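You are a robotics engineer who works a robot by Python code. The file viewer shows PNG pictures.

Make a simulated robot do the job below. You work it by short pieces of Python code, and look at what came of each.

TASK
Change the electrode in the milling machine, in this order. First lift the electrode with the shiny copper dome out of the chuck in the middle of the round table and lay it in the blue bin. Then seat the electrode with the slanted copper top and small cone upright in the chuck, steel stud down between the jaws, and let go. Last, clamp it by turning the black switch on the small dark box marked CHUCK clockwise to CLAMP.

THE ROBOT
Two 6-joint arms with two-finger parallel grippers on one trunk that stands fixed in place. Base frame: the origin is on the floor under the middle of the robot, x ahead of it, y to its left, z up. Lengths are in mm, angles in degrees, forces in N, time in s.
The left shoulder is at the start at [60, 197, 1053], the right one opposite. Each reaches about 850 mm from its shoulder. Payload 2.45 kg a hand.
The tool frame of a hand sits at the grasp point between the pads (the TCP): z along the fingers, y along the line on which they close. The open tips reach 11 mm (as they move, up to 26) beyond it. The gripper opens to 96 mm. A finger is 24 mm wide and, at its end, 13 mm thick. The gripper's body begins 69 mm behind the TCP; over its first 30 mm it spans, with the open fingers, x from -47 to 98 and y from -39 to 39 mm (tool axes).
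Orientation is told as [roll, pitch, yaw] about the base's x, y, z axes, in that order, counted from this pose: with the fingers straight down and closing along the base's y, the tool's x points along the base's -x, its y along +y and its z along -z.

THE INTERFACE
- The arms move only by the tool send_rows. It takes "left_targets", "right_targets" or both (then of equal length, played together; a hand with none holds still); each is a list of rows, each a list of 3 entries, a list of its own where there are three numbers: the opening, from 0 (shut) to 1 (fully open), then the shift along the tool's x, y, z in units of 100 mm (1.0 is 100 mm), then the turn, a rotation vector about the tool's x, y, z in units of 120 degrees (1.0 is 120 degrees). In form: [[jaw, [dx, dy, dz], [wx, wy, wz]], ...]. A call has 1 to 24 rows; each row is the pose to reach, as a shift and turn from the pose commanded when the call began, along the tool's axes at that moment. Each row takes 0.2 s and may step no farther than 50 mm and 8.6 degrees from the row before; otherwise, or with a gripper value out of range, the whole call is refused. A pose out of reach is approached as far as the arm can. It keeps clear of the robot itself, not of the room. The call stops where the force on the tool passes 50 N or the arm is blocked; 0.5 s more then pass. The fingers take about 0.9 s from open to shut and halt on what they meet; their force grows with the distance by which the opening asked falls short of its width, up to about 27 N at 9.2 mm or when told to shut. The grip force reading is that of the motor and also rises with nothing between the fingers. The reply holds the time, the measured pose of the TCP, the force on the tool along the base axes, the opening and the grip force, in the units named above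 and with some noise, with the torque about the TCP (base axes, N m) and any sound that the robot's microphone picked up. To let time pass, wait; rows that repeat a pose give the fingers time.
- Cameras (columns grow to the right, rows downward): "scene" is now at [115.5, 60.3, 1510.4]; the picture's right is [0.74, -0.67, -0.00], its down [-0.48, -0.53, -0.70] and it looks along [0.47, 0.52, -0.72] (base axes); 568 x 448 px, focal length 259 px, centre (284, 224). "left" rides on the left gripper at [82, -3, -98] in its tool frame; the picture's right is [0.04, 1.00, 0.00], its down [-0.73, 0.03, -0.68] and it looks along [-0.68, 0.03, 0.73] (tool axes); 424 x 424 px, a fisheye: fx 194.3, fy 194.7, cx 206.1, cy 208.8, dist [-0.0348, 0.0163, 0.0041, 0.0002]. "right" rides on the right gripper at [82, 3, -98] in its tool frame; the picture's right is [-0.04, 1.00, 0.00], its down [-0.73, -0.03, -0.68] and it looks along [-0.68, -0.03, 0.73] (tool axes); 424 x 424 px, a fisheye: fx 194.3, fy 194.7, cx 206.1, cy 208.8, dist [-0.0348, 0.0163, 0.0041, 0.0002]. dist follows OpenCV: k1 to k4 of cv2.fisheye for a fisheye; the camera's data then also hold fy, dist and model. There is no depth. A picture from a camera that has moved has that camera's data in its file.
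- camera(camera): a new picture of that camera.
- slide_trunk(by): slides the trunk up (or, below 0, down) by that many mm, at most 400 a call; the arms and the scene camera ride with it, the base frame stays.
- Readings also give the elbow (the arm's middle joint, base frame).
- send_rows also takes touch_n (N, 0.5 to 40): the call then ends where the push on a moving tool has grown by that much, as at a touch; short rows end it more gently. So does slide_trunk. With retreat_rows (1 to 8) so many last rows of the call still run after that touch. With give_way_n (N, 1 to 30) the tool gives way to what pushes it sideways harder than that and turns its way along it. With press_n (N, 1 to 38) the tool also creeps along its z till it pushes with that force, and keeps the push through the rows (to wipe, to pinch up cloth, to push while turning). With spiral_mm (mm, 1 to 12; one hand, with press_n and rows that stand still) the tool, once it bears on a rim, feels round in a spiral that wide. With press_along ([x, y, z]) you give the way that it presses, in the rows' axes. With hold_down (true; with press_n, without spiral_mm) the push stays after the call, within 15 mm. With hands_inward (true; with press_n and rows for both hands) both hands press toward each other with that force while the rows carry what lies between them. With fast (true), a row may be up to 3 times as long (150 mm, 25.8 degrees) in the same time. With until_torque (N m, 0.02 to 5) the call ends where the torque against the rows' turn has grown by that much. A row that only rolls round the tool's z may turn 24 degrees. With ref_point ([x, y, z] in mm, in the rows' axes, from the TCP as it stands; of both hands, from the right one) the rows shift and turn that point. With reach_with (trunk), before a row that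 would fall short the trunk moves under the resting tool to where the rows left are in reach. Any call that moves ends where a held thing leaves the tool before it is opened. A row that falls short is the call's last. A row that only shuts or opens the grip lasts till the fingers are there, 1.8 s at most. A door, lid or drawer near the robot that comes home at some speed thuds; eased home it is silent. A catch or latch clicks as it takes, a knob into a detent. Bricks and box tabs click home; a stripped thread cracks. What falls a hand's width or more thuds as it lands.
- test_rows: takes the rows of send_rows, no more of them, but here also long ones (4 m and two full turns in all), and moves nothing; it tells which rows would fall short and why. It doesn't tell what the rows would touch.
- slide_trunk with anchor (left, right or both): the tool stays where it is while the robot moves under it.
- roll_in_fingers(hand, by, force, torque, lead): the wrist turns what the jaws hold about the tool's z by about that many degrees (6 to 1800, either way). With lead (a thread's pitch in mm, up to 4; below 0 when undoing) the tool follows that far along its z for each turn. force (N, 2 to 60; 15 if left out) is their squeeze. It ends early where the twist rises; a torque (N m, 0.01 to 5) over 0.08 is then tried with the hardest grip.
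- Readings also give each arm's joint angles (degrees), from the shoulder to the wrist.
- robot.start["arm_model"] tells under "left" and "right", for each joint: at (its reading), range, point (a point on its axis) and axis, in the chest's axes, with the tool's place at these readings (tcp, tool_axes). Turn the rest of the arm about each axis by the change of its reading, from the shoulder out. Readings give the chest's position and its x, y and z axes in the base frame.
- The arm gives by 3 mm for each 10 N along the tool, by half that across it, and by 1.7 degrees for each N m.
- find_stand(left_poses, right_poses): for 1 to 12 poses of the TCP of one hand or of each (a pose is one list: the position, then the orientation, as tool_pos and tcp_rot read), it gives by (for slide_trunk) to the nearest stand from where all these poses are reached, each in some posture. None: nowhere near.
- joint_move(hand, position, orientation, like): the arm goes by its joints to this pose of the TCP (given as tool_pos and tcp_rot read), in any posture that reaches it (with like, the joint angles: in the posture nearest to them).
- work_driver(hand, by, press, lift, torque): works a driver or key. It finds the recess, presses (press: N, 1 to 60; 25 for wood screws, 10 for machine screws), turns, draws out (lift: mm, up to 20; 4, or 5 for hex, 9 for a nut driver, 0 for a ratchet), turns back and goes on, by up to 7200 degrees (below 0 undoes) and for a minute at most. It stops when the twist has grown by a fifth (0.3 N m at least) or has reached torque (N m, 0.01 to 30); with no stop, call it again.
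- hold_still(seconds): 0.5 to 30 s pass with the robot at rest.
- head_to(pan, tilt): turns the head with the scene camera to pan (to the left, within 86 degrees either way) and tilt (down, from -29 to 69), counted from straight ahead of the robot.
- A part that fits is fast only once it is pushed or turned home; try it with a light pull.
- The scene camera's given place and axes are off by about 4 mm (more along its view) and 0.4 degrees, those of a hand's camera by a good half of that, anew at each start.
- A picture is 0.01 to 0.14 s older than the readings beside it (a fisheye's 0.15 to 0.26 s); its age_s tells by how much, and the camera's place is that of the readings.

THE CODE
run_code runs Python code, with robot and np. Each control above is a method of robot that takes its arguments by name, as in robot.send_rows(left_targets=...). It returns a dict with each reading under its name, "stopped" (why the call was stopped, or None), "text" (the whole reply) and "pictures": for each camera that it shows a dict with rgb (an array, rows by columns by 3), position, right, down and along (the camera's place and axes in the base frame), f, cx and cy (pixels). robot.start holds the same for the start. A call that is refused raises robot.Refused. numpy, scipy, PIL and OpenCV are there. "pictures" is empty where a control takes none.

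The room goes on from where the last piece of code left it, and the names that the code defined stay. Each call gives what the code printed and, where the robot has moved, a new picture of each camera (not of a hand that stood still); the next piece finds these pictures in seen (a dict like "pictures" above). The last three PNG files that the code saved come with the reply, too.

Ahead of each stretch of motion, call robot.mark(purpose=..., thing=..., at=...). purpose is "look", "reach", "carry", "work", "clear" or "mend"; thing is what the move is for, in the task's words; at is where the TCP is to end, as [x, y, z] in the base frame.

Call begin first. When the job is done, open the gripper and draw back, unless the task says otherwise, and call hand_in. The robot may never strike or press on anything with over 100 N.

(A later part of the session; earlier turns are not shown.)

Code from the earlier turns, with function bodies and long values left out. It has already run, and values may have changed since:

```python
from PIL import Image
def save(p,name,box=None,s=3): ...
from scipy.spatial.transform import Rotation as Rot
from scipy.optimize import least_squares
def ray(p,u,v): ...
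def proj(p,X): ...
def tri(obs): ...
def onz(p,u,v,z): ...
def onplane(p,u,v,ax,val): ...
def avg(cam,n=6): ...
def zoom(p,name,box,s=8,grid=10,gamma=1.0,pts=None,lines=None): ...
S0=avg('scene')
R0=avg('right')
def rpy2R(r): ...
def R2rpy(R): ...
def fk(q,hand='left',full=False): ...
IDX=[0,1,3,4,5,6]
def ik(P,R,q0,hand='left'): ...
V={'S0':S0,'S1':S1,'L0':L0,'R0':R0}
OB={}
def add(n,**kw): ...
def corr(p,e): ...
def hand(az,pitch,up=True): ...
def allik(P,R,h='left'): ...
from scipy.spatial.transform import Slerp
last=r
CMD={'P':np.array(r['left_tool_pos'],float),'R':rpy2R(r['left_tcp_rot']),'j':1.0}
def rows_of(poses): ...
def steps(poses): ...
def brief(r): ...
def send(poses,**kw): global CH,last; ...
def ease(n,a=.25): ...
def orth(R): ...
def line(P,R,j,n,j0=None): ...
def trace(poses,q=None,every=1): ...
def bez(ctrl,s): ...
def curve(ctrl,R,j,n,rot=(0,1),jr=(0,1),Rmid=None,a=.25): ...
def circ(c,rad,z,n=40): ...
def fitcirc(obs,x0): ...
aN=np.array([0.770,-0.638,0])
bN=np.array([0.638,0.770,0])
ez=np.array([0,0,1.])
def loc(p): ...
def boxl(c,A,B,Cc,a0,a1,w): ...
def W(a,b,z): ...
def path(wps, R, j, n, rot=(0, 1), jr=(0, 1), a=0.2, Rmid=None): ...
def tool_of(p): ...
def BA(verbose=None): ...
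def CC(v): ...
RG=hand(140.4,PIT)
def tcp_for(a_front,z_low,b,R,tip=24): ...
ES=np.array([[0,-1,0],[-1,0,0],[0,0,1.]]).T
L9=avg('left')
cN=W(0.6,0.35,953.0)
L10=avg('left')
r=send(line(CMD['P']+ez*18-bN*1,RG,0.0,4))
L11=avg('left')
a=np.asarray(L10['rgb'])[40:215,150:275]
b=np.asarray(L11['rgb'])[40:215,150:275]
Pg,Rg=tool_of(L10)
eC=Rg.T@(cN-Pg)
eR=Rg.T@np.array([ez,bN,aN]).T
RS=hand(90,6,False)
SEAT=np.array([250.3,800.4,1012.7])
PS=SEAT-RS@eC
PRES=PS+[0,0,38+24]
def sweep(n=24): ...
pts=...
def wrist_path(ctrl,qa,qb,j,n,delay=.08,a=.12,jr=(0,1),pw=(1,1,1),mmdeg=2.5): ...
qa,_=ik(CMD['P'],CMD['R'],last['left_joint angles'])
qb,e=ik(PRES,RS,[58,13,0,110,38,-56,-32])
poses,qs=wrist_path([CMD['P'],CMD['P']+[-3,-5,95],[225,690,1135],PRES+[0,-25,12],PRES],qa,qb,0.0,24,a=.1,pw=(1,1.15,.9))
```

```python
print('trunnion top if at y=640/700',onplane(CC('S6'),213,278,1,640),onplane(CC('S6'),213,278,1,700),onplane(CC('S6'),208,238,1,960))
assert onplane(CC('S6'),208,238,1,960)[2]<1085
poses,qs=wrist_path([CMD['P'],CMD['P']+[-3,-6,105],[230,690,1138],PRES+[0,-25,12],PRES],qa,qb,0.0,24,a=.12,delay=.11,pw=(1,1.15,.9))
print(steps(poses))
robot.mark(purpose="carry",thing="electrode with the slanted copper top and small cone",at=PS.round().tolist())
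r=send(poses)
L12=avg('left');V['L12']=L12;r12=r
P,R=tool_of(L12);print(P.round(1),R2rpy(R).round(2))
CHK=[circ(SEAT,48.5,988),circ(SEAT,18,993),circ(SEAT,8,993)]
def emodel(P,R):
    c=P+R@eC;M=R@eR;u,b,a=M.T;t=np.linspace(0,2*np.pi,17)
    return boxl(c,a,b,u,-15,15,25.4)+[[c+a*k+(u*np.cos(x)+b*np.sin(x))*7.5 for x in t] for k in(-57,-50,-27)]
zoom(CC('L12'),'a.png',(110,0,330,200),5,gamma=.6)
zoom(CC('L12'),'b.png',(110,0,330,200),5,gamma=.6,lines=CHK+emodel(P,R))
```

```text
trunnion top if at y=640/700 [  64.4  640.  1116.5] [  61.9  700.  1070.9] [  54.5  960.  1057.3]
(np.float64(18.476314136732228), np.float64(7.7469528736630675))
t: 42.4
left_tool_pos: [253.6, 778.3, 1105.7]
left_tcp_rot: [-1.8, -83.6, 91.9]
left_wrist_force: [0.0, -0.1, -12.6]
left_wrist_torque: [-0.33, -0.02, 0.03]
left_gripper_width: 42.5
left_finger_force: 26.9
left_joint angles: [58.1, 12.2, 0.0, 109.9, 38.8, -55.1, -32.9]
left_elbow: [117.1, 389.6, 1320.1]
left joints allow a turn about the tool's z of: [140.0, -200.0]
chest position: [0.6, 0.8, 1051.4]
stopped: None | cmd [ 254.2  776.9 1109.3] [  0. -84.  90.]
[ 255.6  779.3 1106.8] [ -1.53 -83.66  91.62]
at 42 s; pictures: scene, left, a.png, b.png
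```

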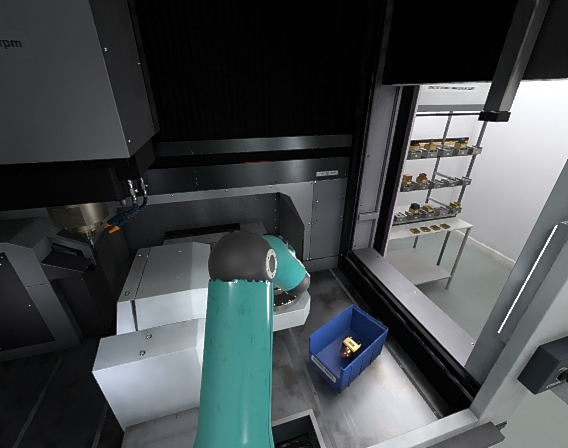

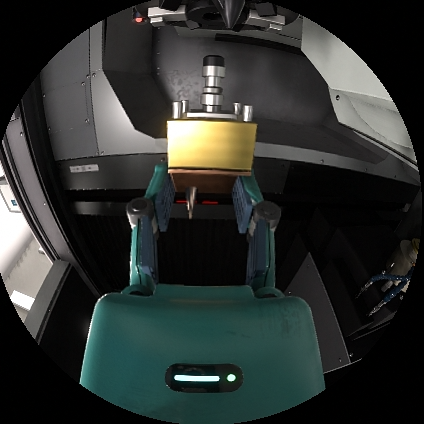

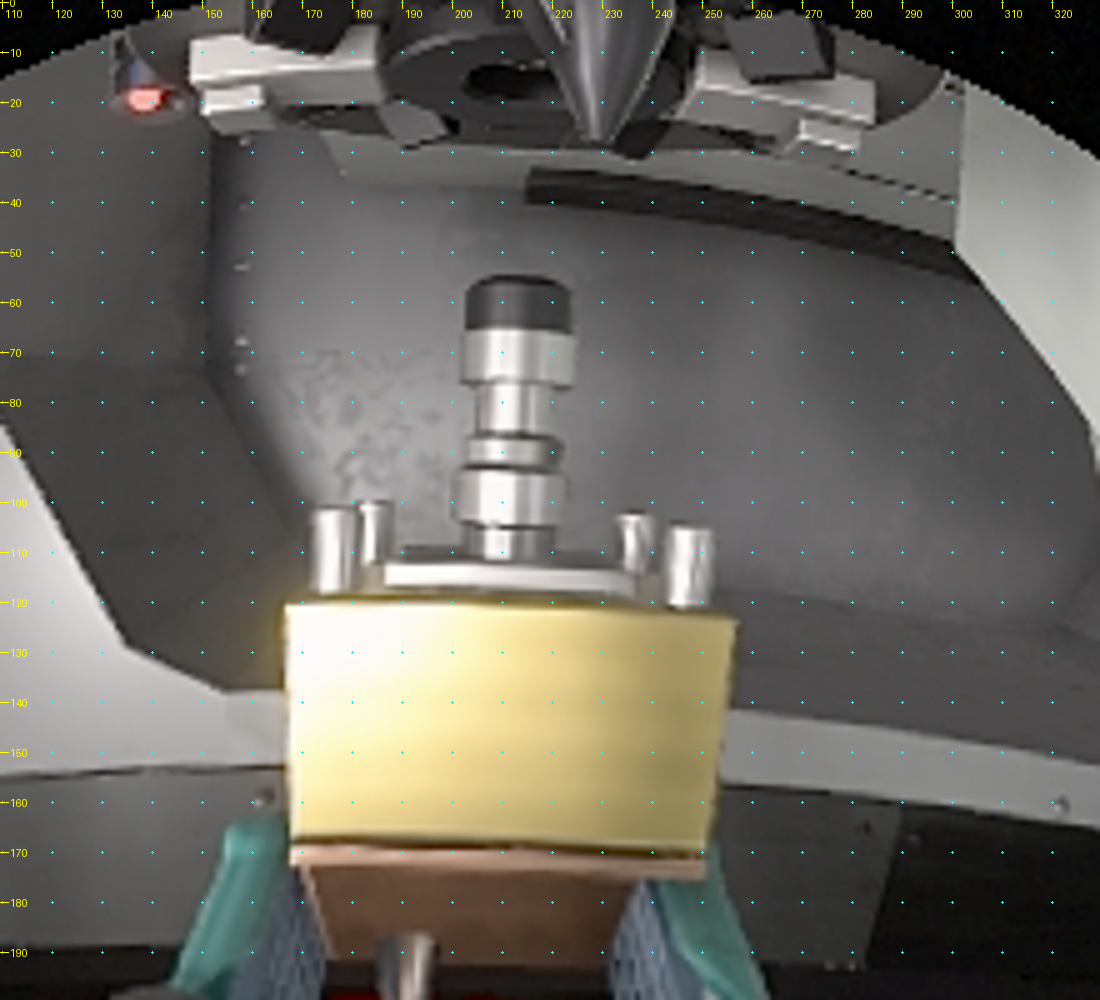

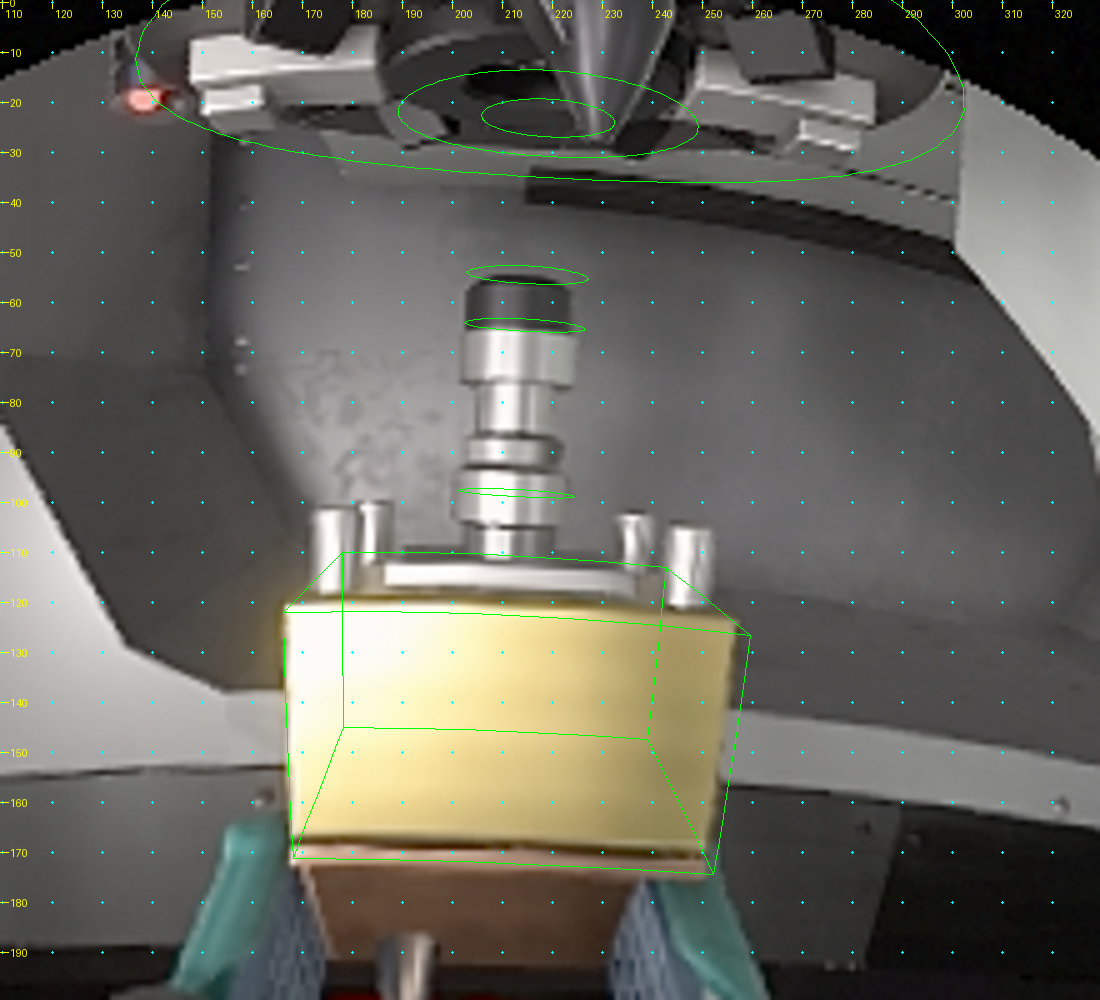

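```python
zoom(L12,'a.png',(130,0,305,70),8,gamma=.55)
zoom(L12,'b.png',(155,45,270,200),8,gamma=.9)
zoom(L9,'c.png',(155,45,270,200),8,gamma=.6)
```

```text
at 42 s; pictures: a.png, b.png, c.png
```

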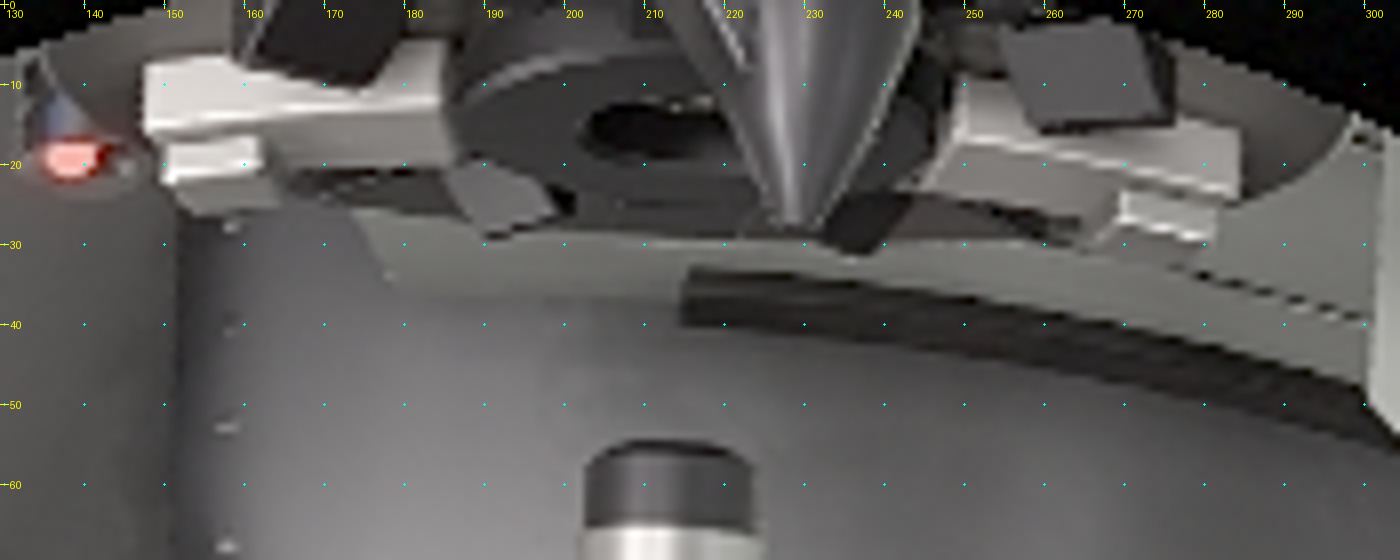

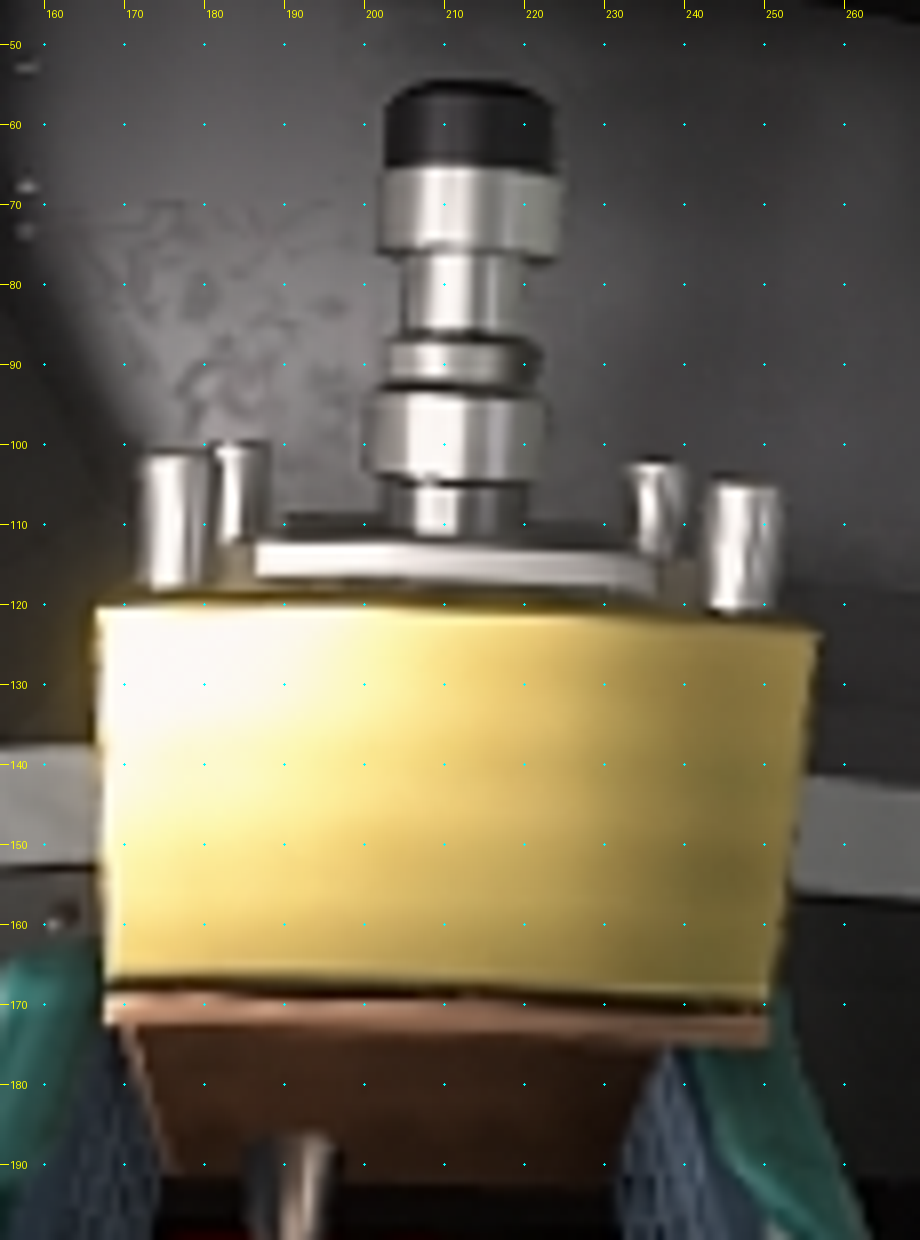

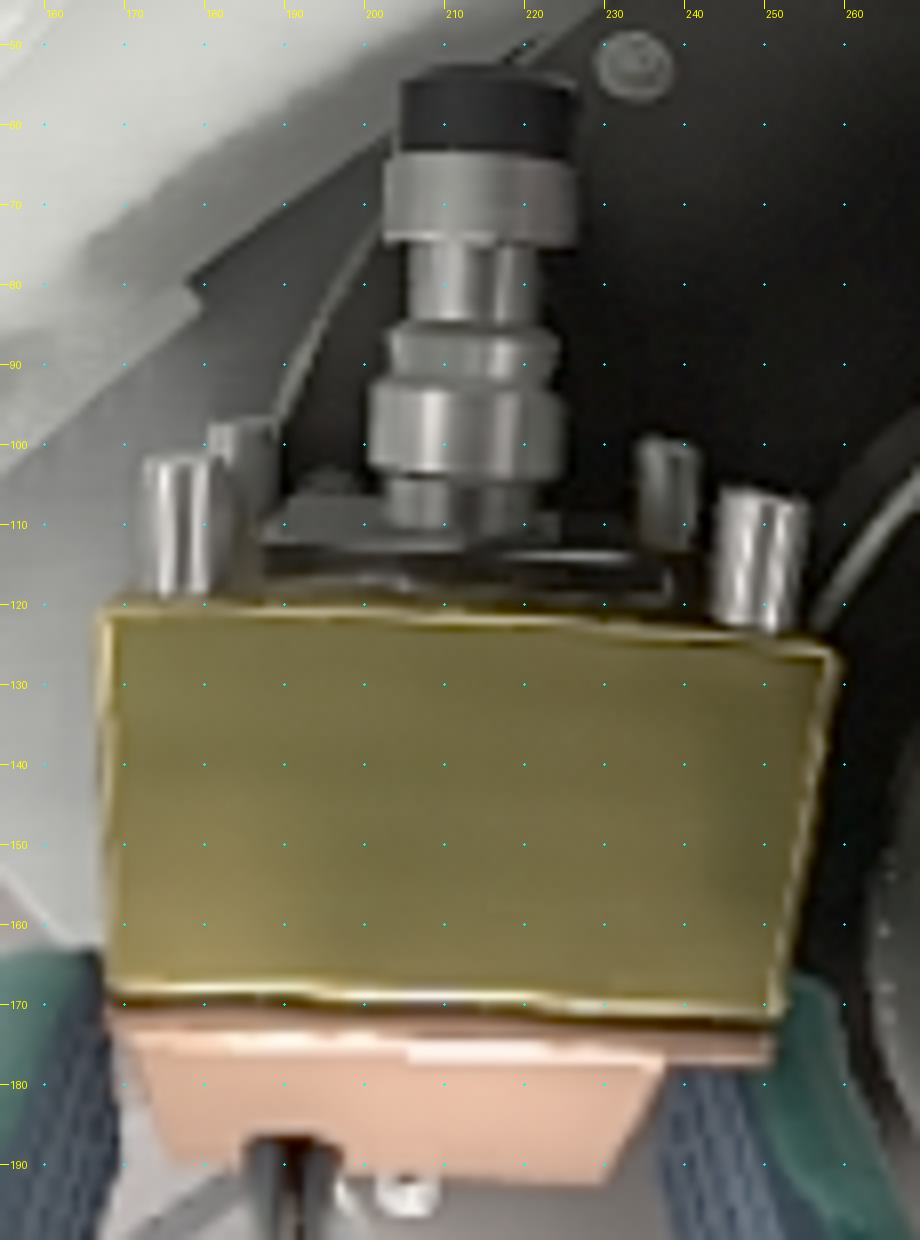

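```python
add('jaw+x inner front',L12=(184.8,12));add('jaw+x inner back',L12=(185.7,20.3));add('jaw-x inner front',L12=(248.3,16.5));add('jaw-x inner back',L12=(244,23.5))
add('jaw+x ridge front-out',L12=(149.6,22));add('jaw-x ridge front-out',L12=(280.6,29.3));add('red',L12=(138.5,19.3))
add('jaw+x base front-out',L12=(147.6,16.3));add('jaw-x base front-out',L12=(284.5,23.8))
OB['jaw+x base front-out']['L7']=(297.5,157.5);OB['jaw-x base front-out']['L7']=(243.3,102.3)
add('jaw-x base front-out',L8=(299.5,117.5));add('jaw+x base front-out',L8=(330.3,196.3))
e9={'A':(166.6,120.6),'B':(259.4,125.7),'C':(167.6,168.7),'D':(252.4,171.6),'E':(167.8,174.3),'F':(251,177.7),'f1':(177.3,101.4),'f2':(250,106),'f3':(184.7,96.9),'f4':(238.2,99.2),'s1':(214.9,63.8),'s2':(214.5,75),'s3':(212.8,92.5),'s4':(212.6,104)}
e8={'A':(176.6,105.2),'B':(248.6,108.8),'C':(177,143.3),'D':(244.3,146.3),'E':(177.4,148.6),'F':(243.7,151),'f1':(185.3,90.4),'f2':(241.5,94),'f4':(233.3,92.3),'s1':(214.2,62.7),'s2':(214,71.7),'s3':(212.8,85.2),'s4':(212.5,94)}
e12={'A':(166.3,119.3),'B':(257,123.2),'C':(167.4,166.8),'D':(251,169.8),'E':(167.5,172.6),'F':(250.6,175.6),'f1':(176.5,100.7),'f2':(247.2,104.3),'f3':(184.6,99.4),'f4':(236.5,101.7),'s1':(213.2,65.4),'s2':(212.9,76.6),'s3':(211.5,93.3),'s4':(211.3,104.7)}
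for k,n in zip('ABCDF',['new brass top stud-side near','new brass top stud side far','new brass top copper side near','new brass top copper side far','plate far corner']): add(n,L9=e9[k])
E,X,D=BA()
for v in D:print(v,D[v].round(2))
for k in X:
    if k.startswith(('old','dome','jaw','bore','red')):print(k,X[k].round(1),{v:(proj(CC(v),X[k])-uv).round(1).tolist() for v,uv in OB[k].items() if v=='L12'})
def epts(m):
    w,h,hp,f,lf,s1,s2,s3,s4=m
    return {'A':(w,-w,-h),'B':(w,w,-h),'C':(w,-w,h),'D':(w,w,h),'E':(w,-w,hp),'F':(w,w,hp),'f1':(f,-f,lf),'f2':(f,f,lf),'f3':(-f,-f,lf),'f4':(-f,f,lf),'s1':(0,0,s1),'s2':(0,0,s2),'s3':(0,0,s3),'s4':(0,0,s4)}
M0=np.array([ez,bN/np.linalg.norm(bN),aN/np.linalg.norm(aN)]).T
def f(x):
    p=epts(x[:9]);c=x[9:12];M=Rot.from_rotvec([0,0,x[12]]).as_matrix()@M0;c2=x[13:16];M2=Rot.from_rotvec(x[16:19]).as_matrix()@ES;res=[]
    for v,ob,cc,MM in(('L8',e8,c,M),('L9',e9,c,M),('L12',e12,c2,M2)):
        res+=[proj(CC(v),cc+MM@p[k])-uv for k,uv in ob.items()]
    return np.concatenate(res)
s=least_squares(f,np.r_[25.4,15,19,20,-25,-50,-42,-31,-23,cN,0,250,800,1072,0,0,0])
mE=s.x[:9];print('model',mE.round(1),'rms',s.fun.std().round(2),'lying',s.x[9:12].round(1))
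c2=s.x[13:16];M2=Rot.from_rotvec(s.x[16:19]).as_matrix()@ES
print('now',c2.round(1),np.degrees(s.x[16:19]).round(2),'tip',(c2+M2@[0,0,-57]).round(1))
```

```text
S [ 1.32  3.43  1.86  0.12  0.39 -0.07]
L [ 1.51  1.33  2.47 -0.05  0.04  0.2 ]
R [ 0.14  1.34 -0.84 -0.18  0.09  0.11]
S0 [-0.13  0.16 -0.08 -0.   -0.03 -0.  ]
S1 [ 0.05  0.09  0.08 -0.01  0.01  0.01]
L0 [-0.04  0.27 -0.12 -0.01 -0.01 -0.  ]
R0 [ 0.03  0.23 -0.06 -0.03  0.01  0.02]
L1 [ 0.91  0.54  0.53 -0.05  0.03  0.02]
L2 [ 0.8   1.22 -0.35 -0.03  0.05  0.01]
L3 [-0.02 -0.43  0.13  0.03  0.   -0.  ]
L4 [ 0. -0.  0. -0.  0.  0.]
L5 [-0. -0.  0.  0. -0. -0.]
S6 [ 0.17 -0.05  0.04  0.02  0.04 -0.01]
L7 [ 0.31 -0.59  0.06  0.03  0.01 -0.02]
L8 [-0.29 -1.78 -0.27  0.04 -0.   -0.02]
L9 [ 0.34 -0.03  0.13 -0.    0.01  0.  ]
L10 [ 0. -0. -0. -0. -0.  0.]
L11 [-0. -0. -0.  0.  0. -0.]
L12 [ 0.91  0.79  0.16 -0.01 -0.    0.04]
dome center [ 250.8  800.  1035.7] {}
old brass top front-left [ 225.6  774.7 1027. ] {}
old brass top front-right [ 276.5  774.6 1025.1] {}
old brass bot front-left [225.9 774.6 996.4] {}
old brass bot front-right [275.9 774.5 995.9] {}
red [330.9 895.4 952.8] {'L12': [-0.3, -0.2]}
old copper top back-left [ 224.9  826.6 1027. ] {}
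old copper top back-right [ 276.8  827.3 1027. ] {}
jaw+x ridge front-out [290.2 795.9 994.7] {'L12': [0.1, -0.1]}
jaw-x ridge front-out [211.5 796.6 994. ] {'L12': [0.7, 0.2]}
jaw+x base front-out [291.2 793.2 991.4] {'L12': [-0.4, -0.2]}
jaw-x base front-out [211.1 793.1 991. ] {'L12': [-0.1, 0.5]}
bore [250.8 800.2 991.2] {}
jaw-x inner front [233.4 792.5 991.1] {'L12': [-0.2, -0.1]}
jaw-x inner back [233.1 807.  991.3] {'L12': [-0.1, 0.2]}
jaw+x inner back [269.7 806.8 991.5] {'L12': [0.4, 0.0]}
jaw+x inner front [269.2 793.  990.6] {'L12': [0.1, 0.0]}
model [ 25.2  14.4  18.4  19.9 -24.6 -49.2 -41.4 -29.5 -21.7] rms 0.24 lying [186.4 737.7 952. ]
now [ 251.3  804.8 1073.7] [ 2.89 -0.12  0.55] tip [ 251.4  807.6 1016.7]
at 42 s; pictures: none, as the robot has not moved
```

```python
BORE=np.array([251.1,800.0,991.2])
dR=Rot.from_rotvec(-s.x[16:19]).as_matrix();tip=c2+M2@[0,0,-57]
P12,R12=tool_of(L12)
Pn=BORE+[0,0,5]+dR@(P12-tip)
tgt=CMD['P']+(Pn-P12);Rt=dR@CMD['R'];print(tgt.round(1))
r=send(path([tgt+[0,0,8],tgt],Rt,0.0,5))
L13=avg('left');V['L13']=L13;r13=r
P,R=tool_of(L13);print(P.round(1),Pn.round(1),np.degrees(Rot.from_matrix(R@R12.T).as_rotvec()).round(2))
zoom(L13,'a.png',(130,10,305,90),8,gamma=.55)
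zoom(L13,'b.png',(155,45,270,200),8,gamma=.9)
```

```text
[ 253.9  773.8 1090.1]
t: 44.5
left_tool_pos: [253.2, 773.4, 1088.3]
left_tcp_rot: [-0.2, -81.0, 90.0]
left_wrist_force: [-0.3, -0.2, -11.1]
left_wrist_torque: [-0.31, -0.03, -0.02]
left_gripper_width: 42.5
left_finger_force: 27.0
left_joint angles: [58.4, 12.5, 0.0, 111.0, 39.3, -53.7, -32.6]
left_elbow: [115.6, 390.5, 1319.5]
left joints allow a turn about the tool's z of: [140.0, -200.0]
chest position: [0.6, 0.7, 1051.4]
stopped: None | cmd [ 253.9  773.8 1090.1] [  0.7 -81.1  88.8]
[ 254.2  773.8 1089.3] [ 255.3  776.2 1087.5] [-2.68  0.18 -0.35]
at 44 s; pictures: scene, left, a.png, b.png
```

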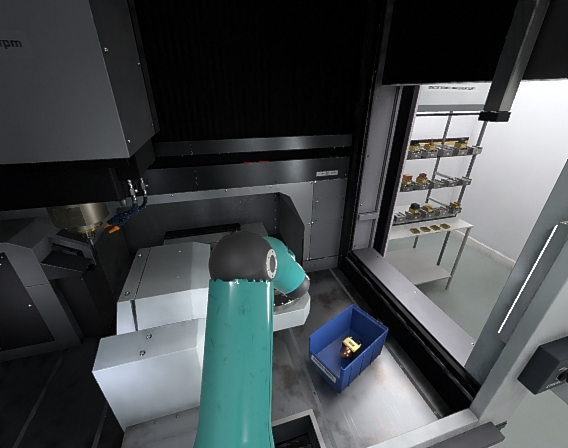

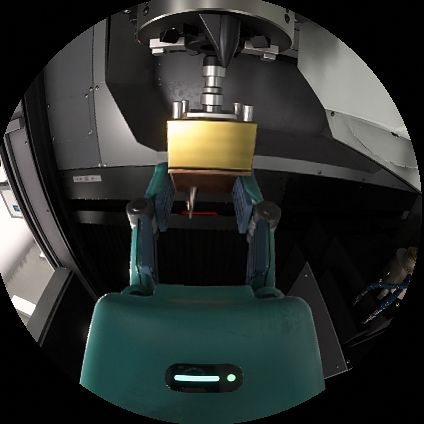

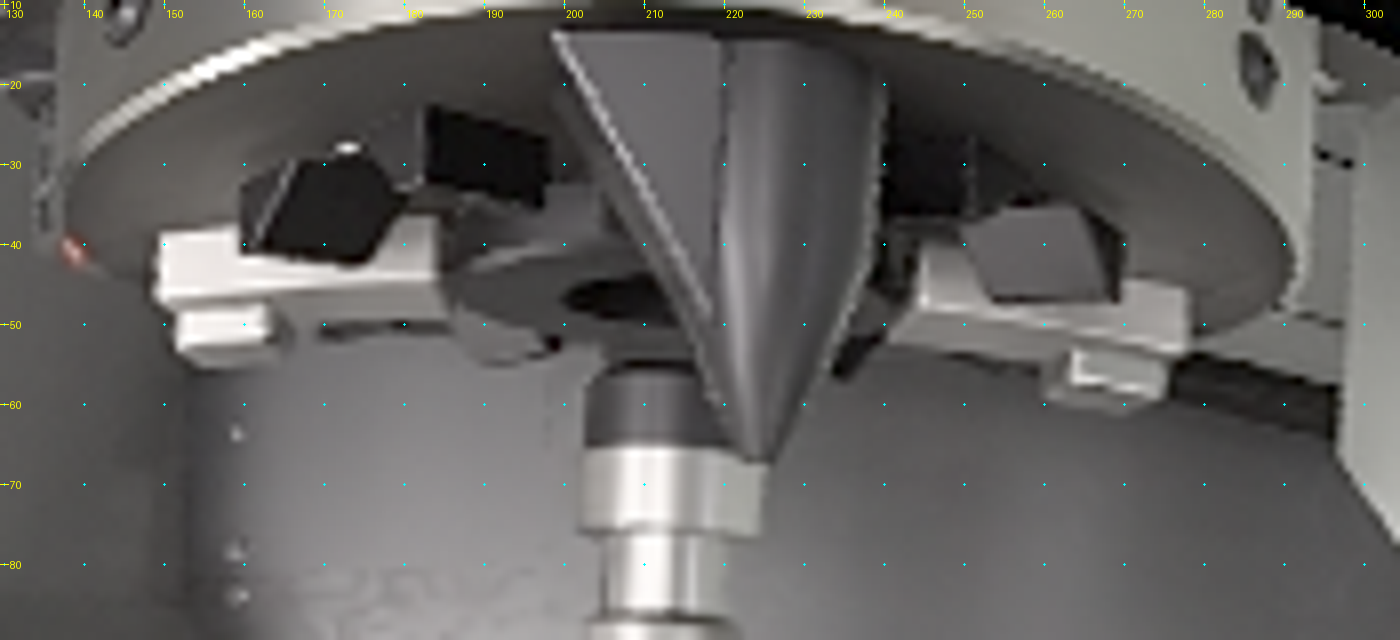

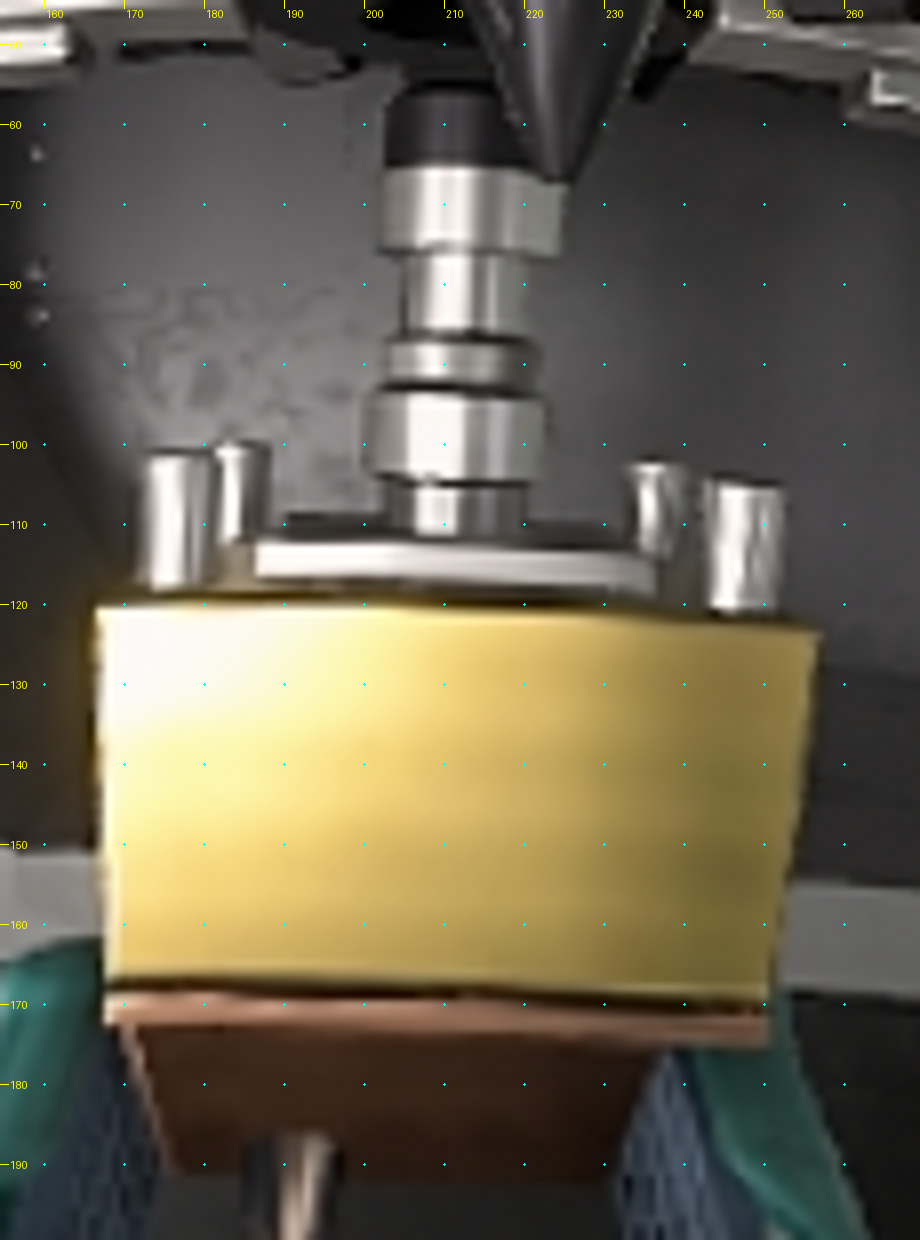

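```python
def cam_frame(p): return np.array(p['position']),np.array([p['right'],p['down'],p['along']]).T
o,M=cam_frame(CC('L12'));cC=M.T@(c2-o);cM=M.T@M2
def locate(p,ob):
    q=corr(p,E['L'])
    s=least_squares(lambda t:np.concatenate([proj(q,X[k]-t)-uv for k,uv in ob.items()]),np.zeros(3))
    q['position']=q['position']+s.x;print('shift',s.x.round(1),'res',s.fun.round(1));return q
ob13={'jaw+x inner front':(184.6,44.8),'jaw+x base front-out':(149.3,47.5),'jaw+x ridge front-out':(151.5,53),'jaw-x inner front':(244.3,48),'jaw-x base front-out':(278.2,53.6),'jaw-x ridge front-out':(275.2,58.7)}
for q in (corr(L13,E['L']),locate(L13,ob13)):
    o,M=cam_frame(q);c=o+M@cC;MM=M@cM
    print('centre',c.round(1),'tip',(c+MM@[0,0,-57]).round(1),np.degrees(Rot.from_matrix(MM@np.linalg.inv(ES)).as_rotvec()).round(2))
t=np.linspace(0,2*np.pi,25)
zoom(q,'a.png',(130,5,305,90),8,gamma=.55,lines=[circ(BORE,8.3,991.2),circ(BORE,18.5,991.2),circ(BORE,48,986)]+[[c+MM@[7*np.cos(x),7*np.sin(x),k] for x in t] for k in(-56,-49.2)])
```

```text
shift [ 0.5  2.3 -1.1] res [-0.1 -0.6 -0.   0.2  0.2  0.  -0.4 -0.2 -0.   0.5  0.2  0.1]
centre [ 250.8  798.  1054.3] tip [250.8 798.2 997.3] [0.2  0.04 0.18]
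centre [ 251.3  800.3 1053.2] tip [251.3 800.5 996.2] [0.2  0.04 0.18]
at 44 s; pictures: a.png
```

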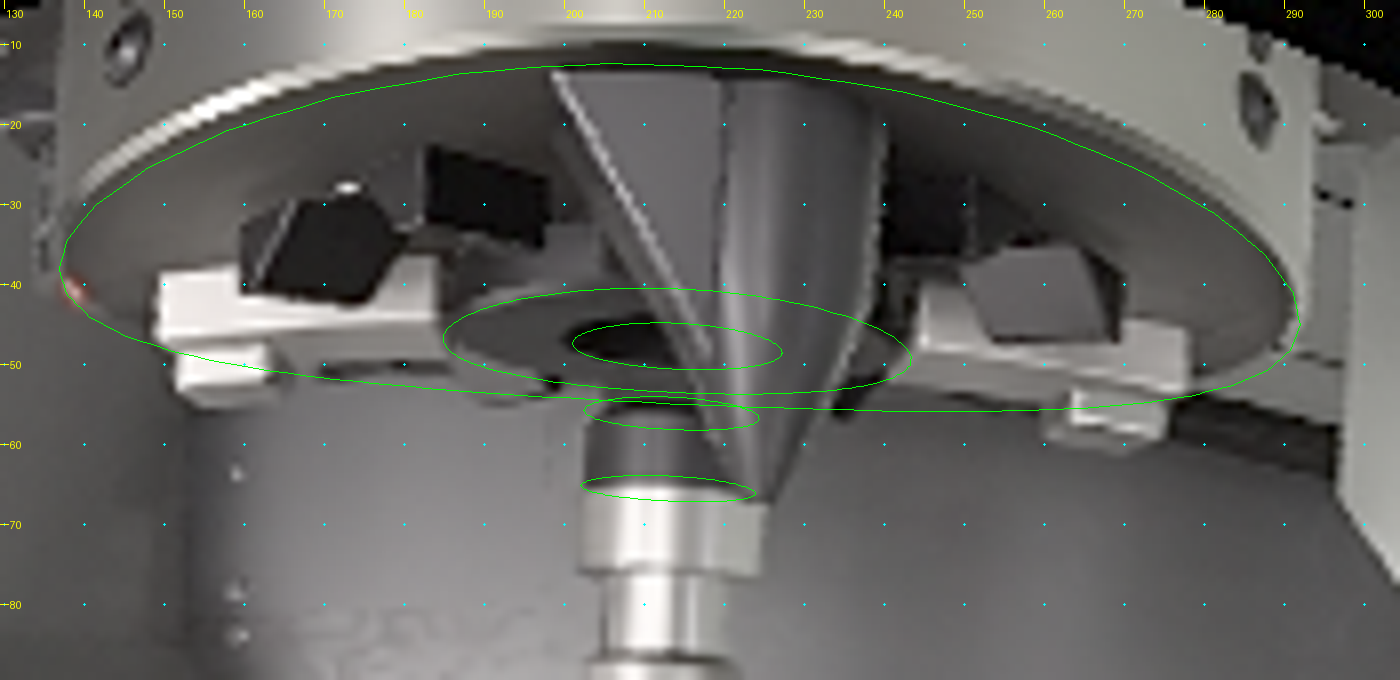

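```python
P=CMD['P'].copy()+[0.1,0.2,0]
robot.mark(purpose="carry",thing="electrode with the slanted copper top and small cone",at=(P-[0,0,43]).round().tolist())
dz=[3,7,11,15,20,25,30,34,37,39.5,41.5,43,44.5,46,47.5]
r=send([(P-[0,0,d],CMD['R'],0.0) for d in dz],touch_n=9)
L14=avg('left');r14=r
P,R=tool_of(L14);print(P.round(1))
o,M=cam_frame(corr(L14,E['L']));print('centre',(o+M@cC).round(1))
zoom(L14,'a.png',(120,40,310,200),6,gamma=.6)
```

```text
t: 47.7
left_tool_pos: [252.9, 774.0, 1043.0]
left_tcp_rot: [-0.7, -81.1, 90.5]
left_wrist_force: [1.9, -0.6, -8.4]
left_wrist_torque: [-0.35, -0.03, 0.01]
left_gripper_width: 42.5
left_finger_force: 27.0
left_joint angles: [59.7, 18.3, 0.0, 112.4, 35.0, -58.8, -26.3]
left_elbow: [128.5, 413.2, 1296.5]
left joints allow a turn about the tool's z of: [140.0, -190.0]
chest position: [0.7, 0.5, 1051.4]
stopped: None | cmd [ 254.   774.  1042.6] [  0.7 -81.1  88.8]
[ 255.9  774.8 1044.7]
centre [ 252.6  799.2 1009.7]
at 48 s; pictures: scene, left, a.png
```

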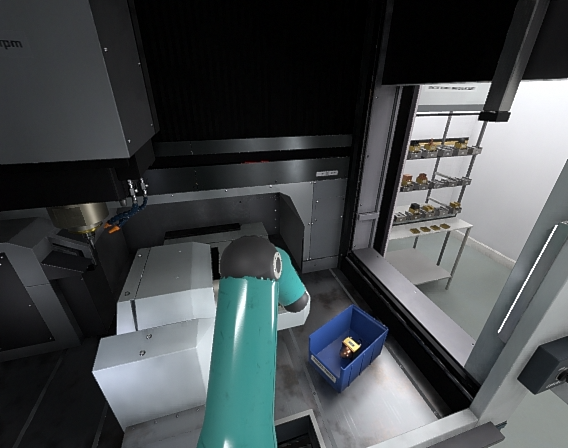

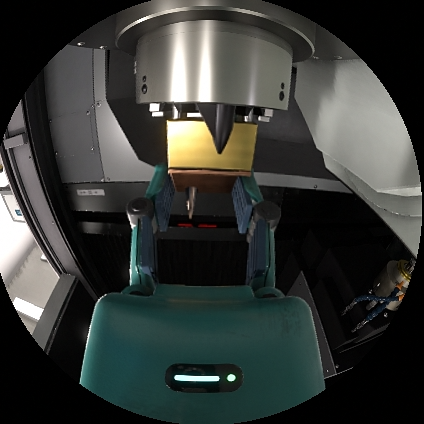

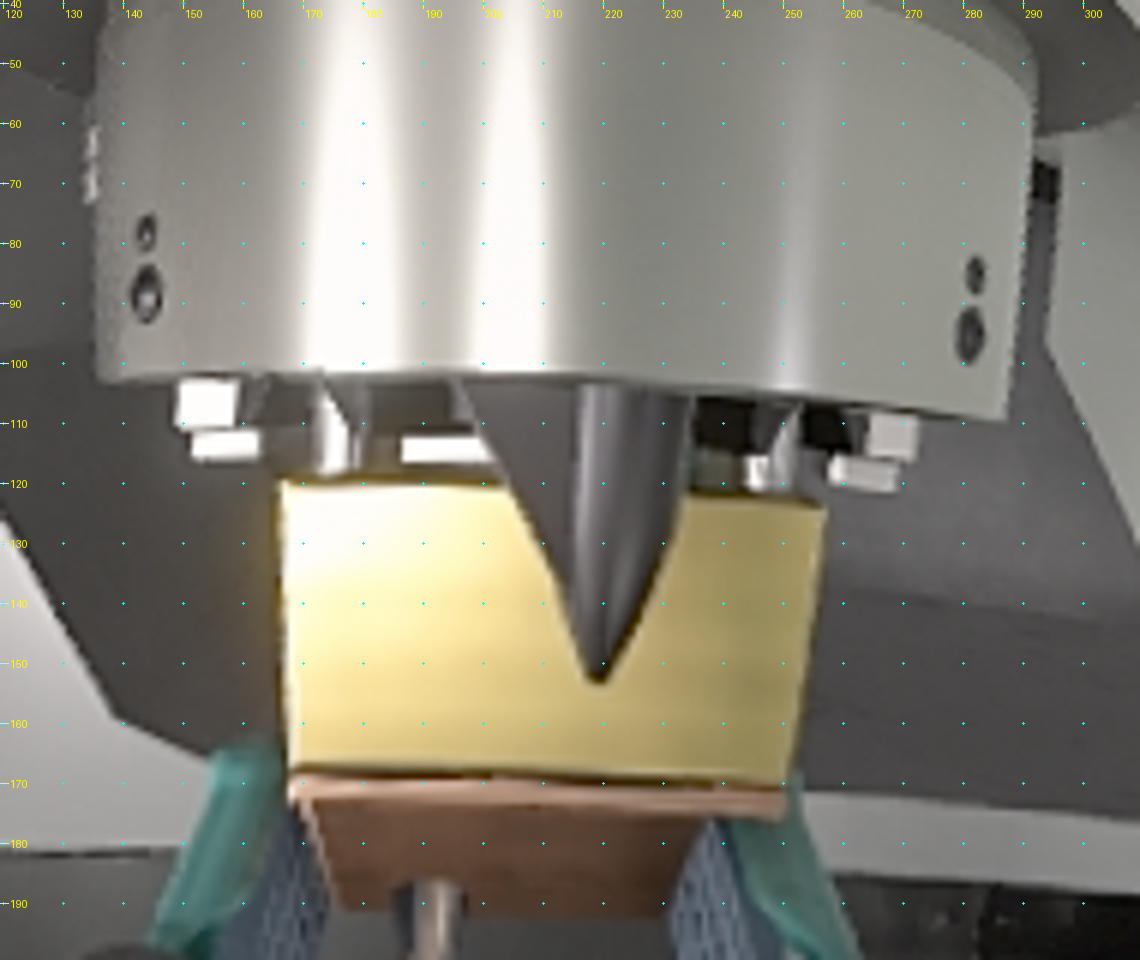

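```python
P=CMD['P'].copy()
robot.mark(purpose="work",thing="electrode with the slanted copper top and small cone",at=(P-[0,0,2]).round().tolist())
keepR=CMD['R'].copy()
r=send([(P-[0,0,d],keepR,0.0) for d in (1,2,3,4,5)],touch_n=9)
L15=avg('left');r15=r
P,R=tool_of(L15);print(P.round(1))
o,M=cam_frame(corr(L15,E['L']));print('centre',(o+M@cC).round(1))
zoom(L15,'a.png',(120,40,310,200),6,gamma=.6)
```

```text
t: 49.5
left_tool_pos: [252.8, 773.6, 1042.7]
left_tcp_rot: [-0.7, -81.6, 90.3]
left_wrist_force: [2.7, -0.5, -4.8]
left_wrist_torque: [-0.18, -0.02, -0.08]
left_gripper_width: 42.5
left_finger_force: 27.1
left_joint angles: [59.7, 18.5, 0.0, 112.5, 34.6, -59.6, -25.9]
left_elbow: [131.3, 415.8, 1296.8]
left joints allow a turn about the tool's z of: [140.0, -190.0]
chest position: [0.6, 0.3, 1051.3]
stopped in row 5 (left hand): the force on the tool changed by as much as was asked; the commanded pose now lies on the row's line, as far along as the tool got
stopped: stopped in row 5 (left hand): the force on the tool changed by as much as was asked; the commanded pose now lies on the row's line, as far along as the tool got | cmd [ 252.8  773.6 1042.7] [ -0.7 -81.6  90.3]
[ 254.3  773.1 1042.9]
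centre [ 251.1  797.6 1008.1]
at 49 s; pictures: scene, a.png
```

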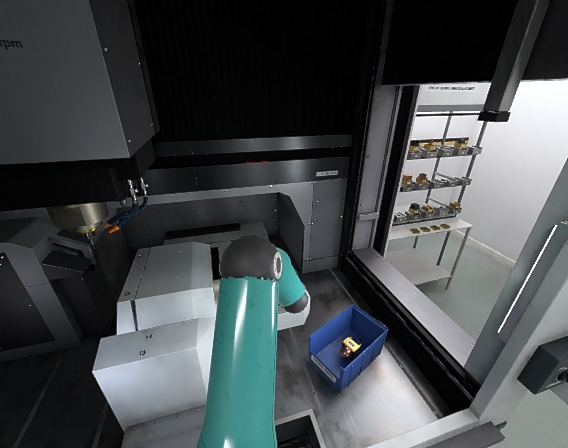

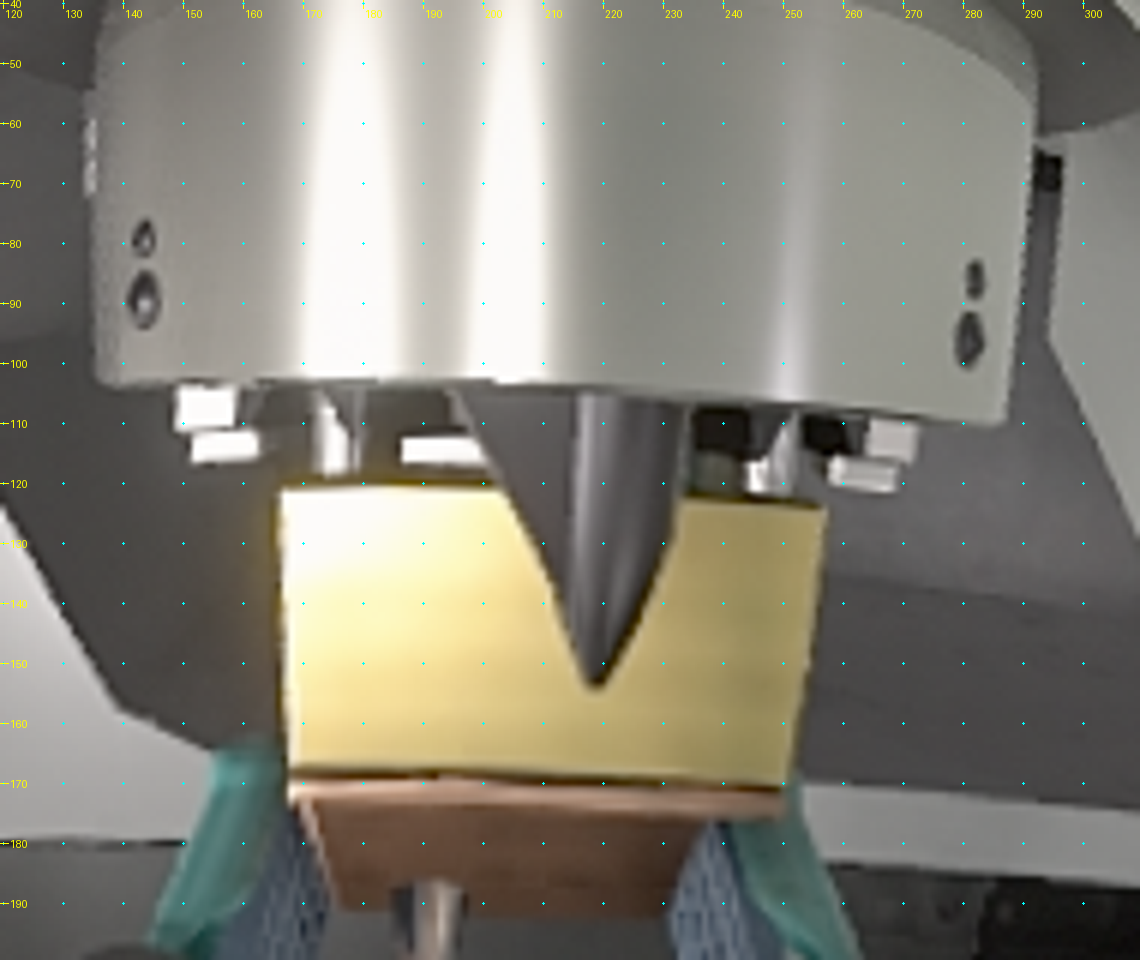

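```python
robot.mark(purpose="clear",thing="electrode with the slanted copper top and small cone",at=CMD['P'].round().tolist())
CMD['P']=np.array([254.,774,1041.5]);CMD['R']=keepR
r=send([(CMD['P'],CMD['R'],0.66)])
L16=avg('left');r16=r
q=locate(L16,{'jaw+x base front-out':(148.7,111.3),'jaw+x ridge front-out':(151.3,116.5),'jaw-x base front-out':(272.2,116.2),'jaw-x ridge front-out':(269,121.3)})
zoom(L16,'a.png',(120,80,310,220),7,gamma=.6,lines=None)
zoom(R0,'b.png',(250,215,305,280),16,gamma=.5)
zoom(S0,'c.png',(380,180,420,225),22,gamma=.5)
```

```text
t: 51.3
left_tool_pos: [253.5, 774.5, 1041.4]
left_tcp_rot: [0.1, -81.1, 89.6]
left_wrist_force: [0.2, -0.3, 0.0]
left_mean force: [0.29, -0.08, -0.64]
left_wrist_torque: [-0.02, 0.0, 0.0]
left_gripper_width: 63.0
left_finger_force: 0.0
left_joint angles: [59.7, 18.7, 0.0, 112.2, 34.9, -59.0, -26.3]
left_elbow: [131.0, 415.7, 1299.4]
left joints allow a turn about the tool's z of: [140.0, -190.0]
chest position: [0.9, 0.3, 1049.7]
stopped: None | cmd [ 254.   774.  1041.5] [  0.7 -81.1  88.8]
shift [-0.8  1.3  2.2] res [-0.   0.7  0.  -0.1 -0.1  0.5  0.3 -1.2]
at 51 s; pictures: scene, left, a.png, b.png, c.png
```

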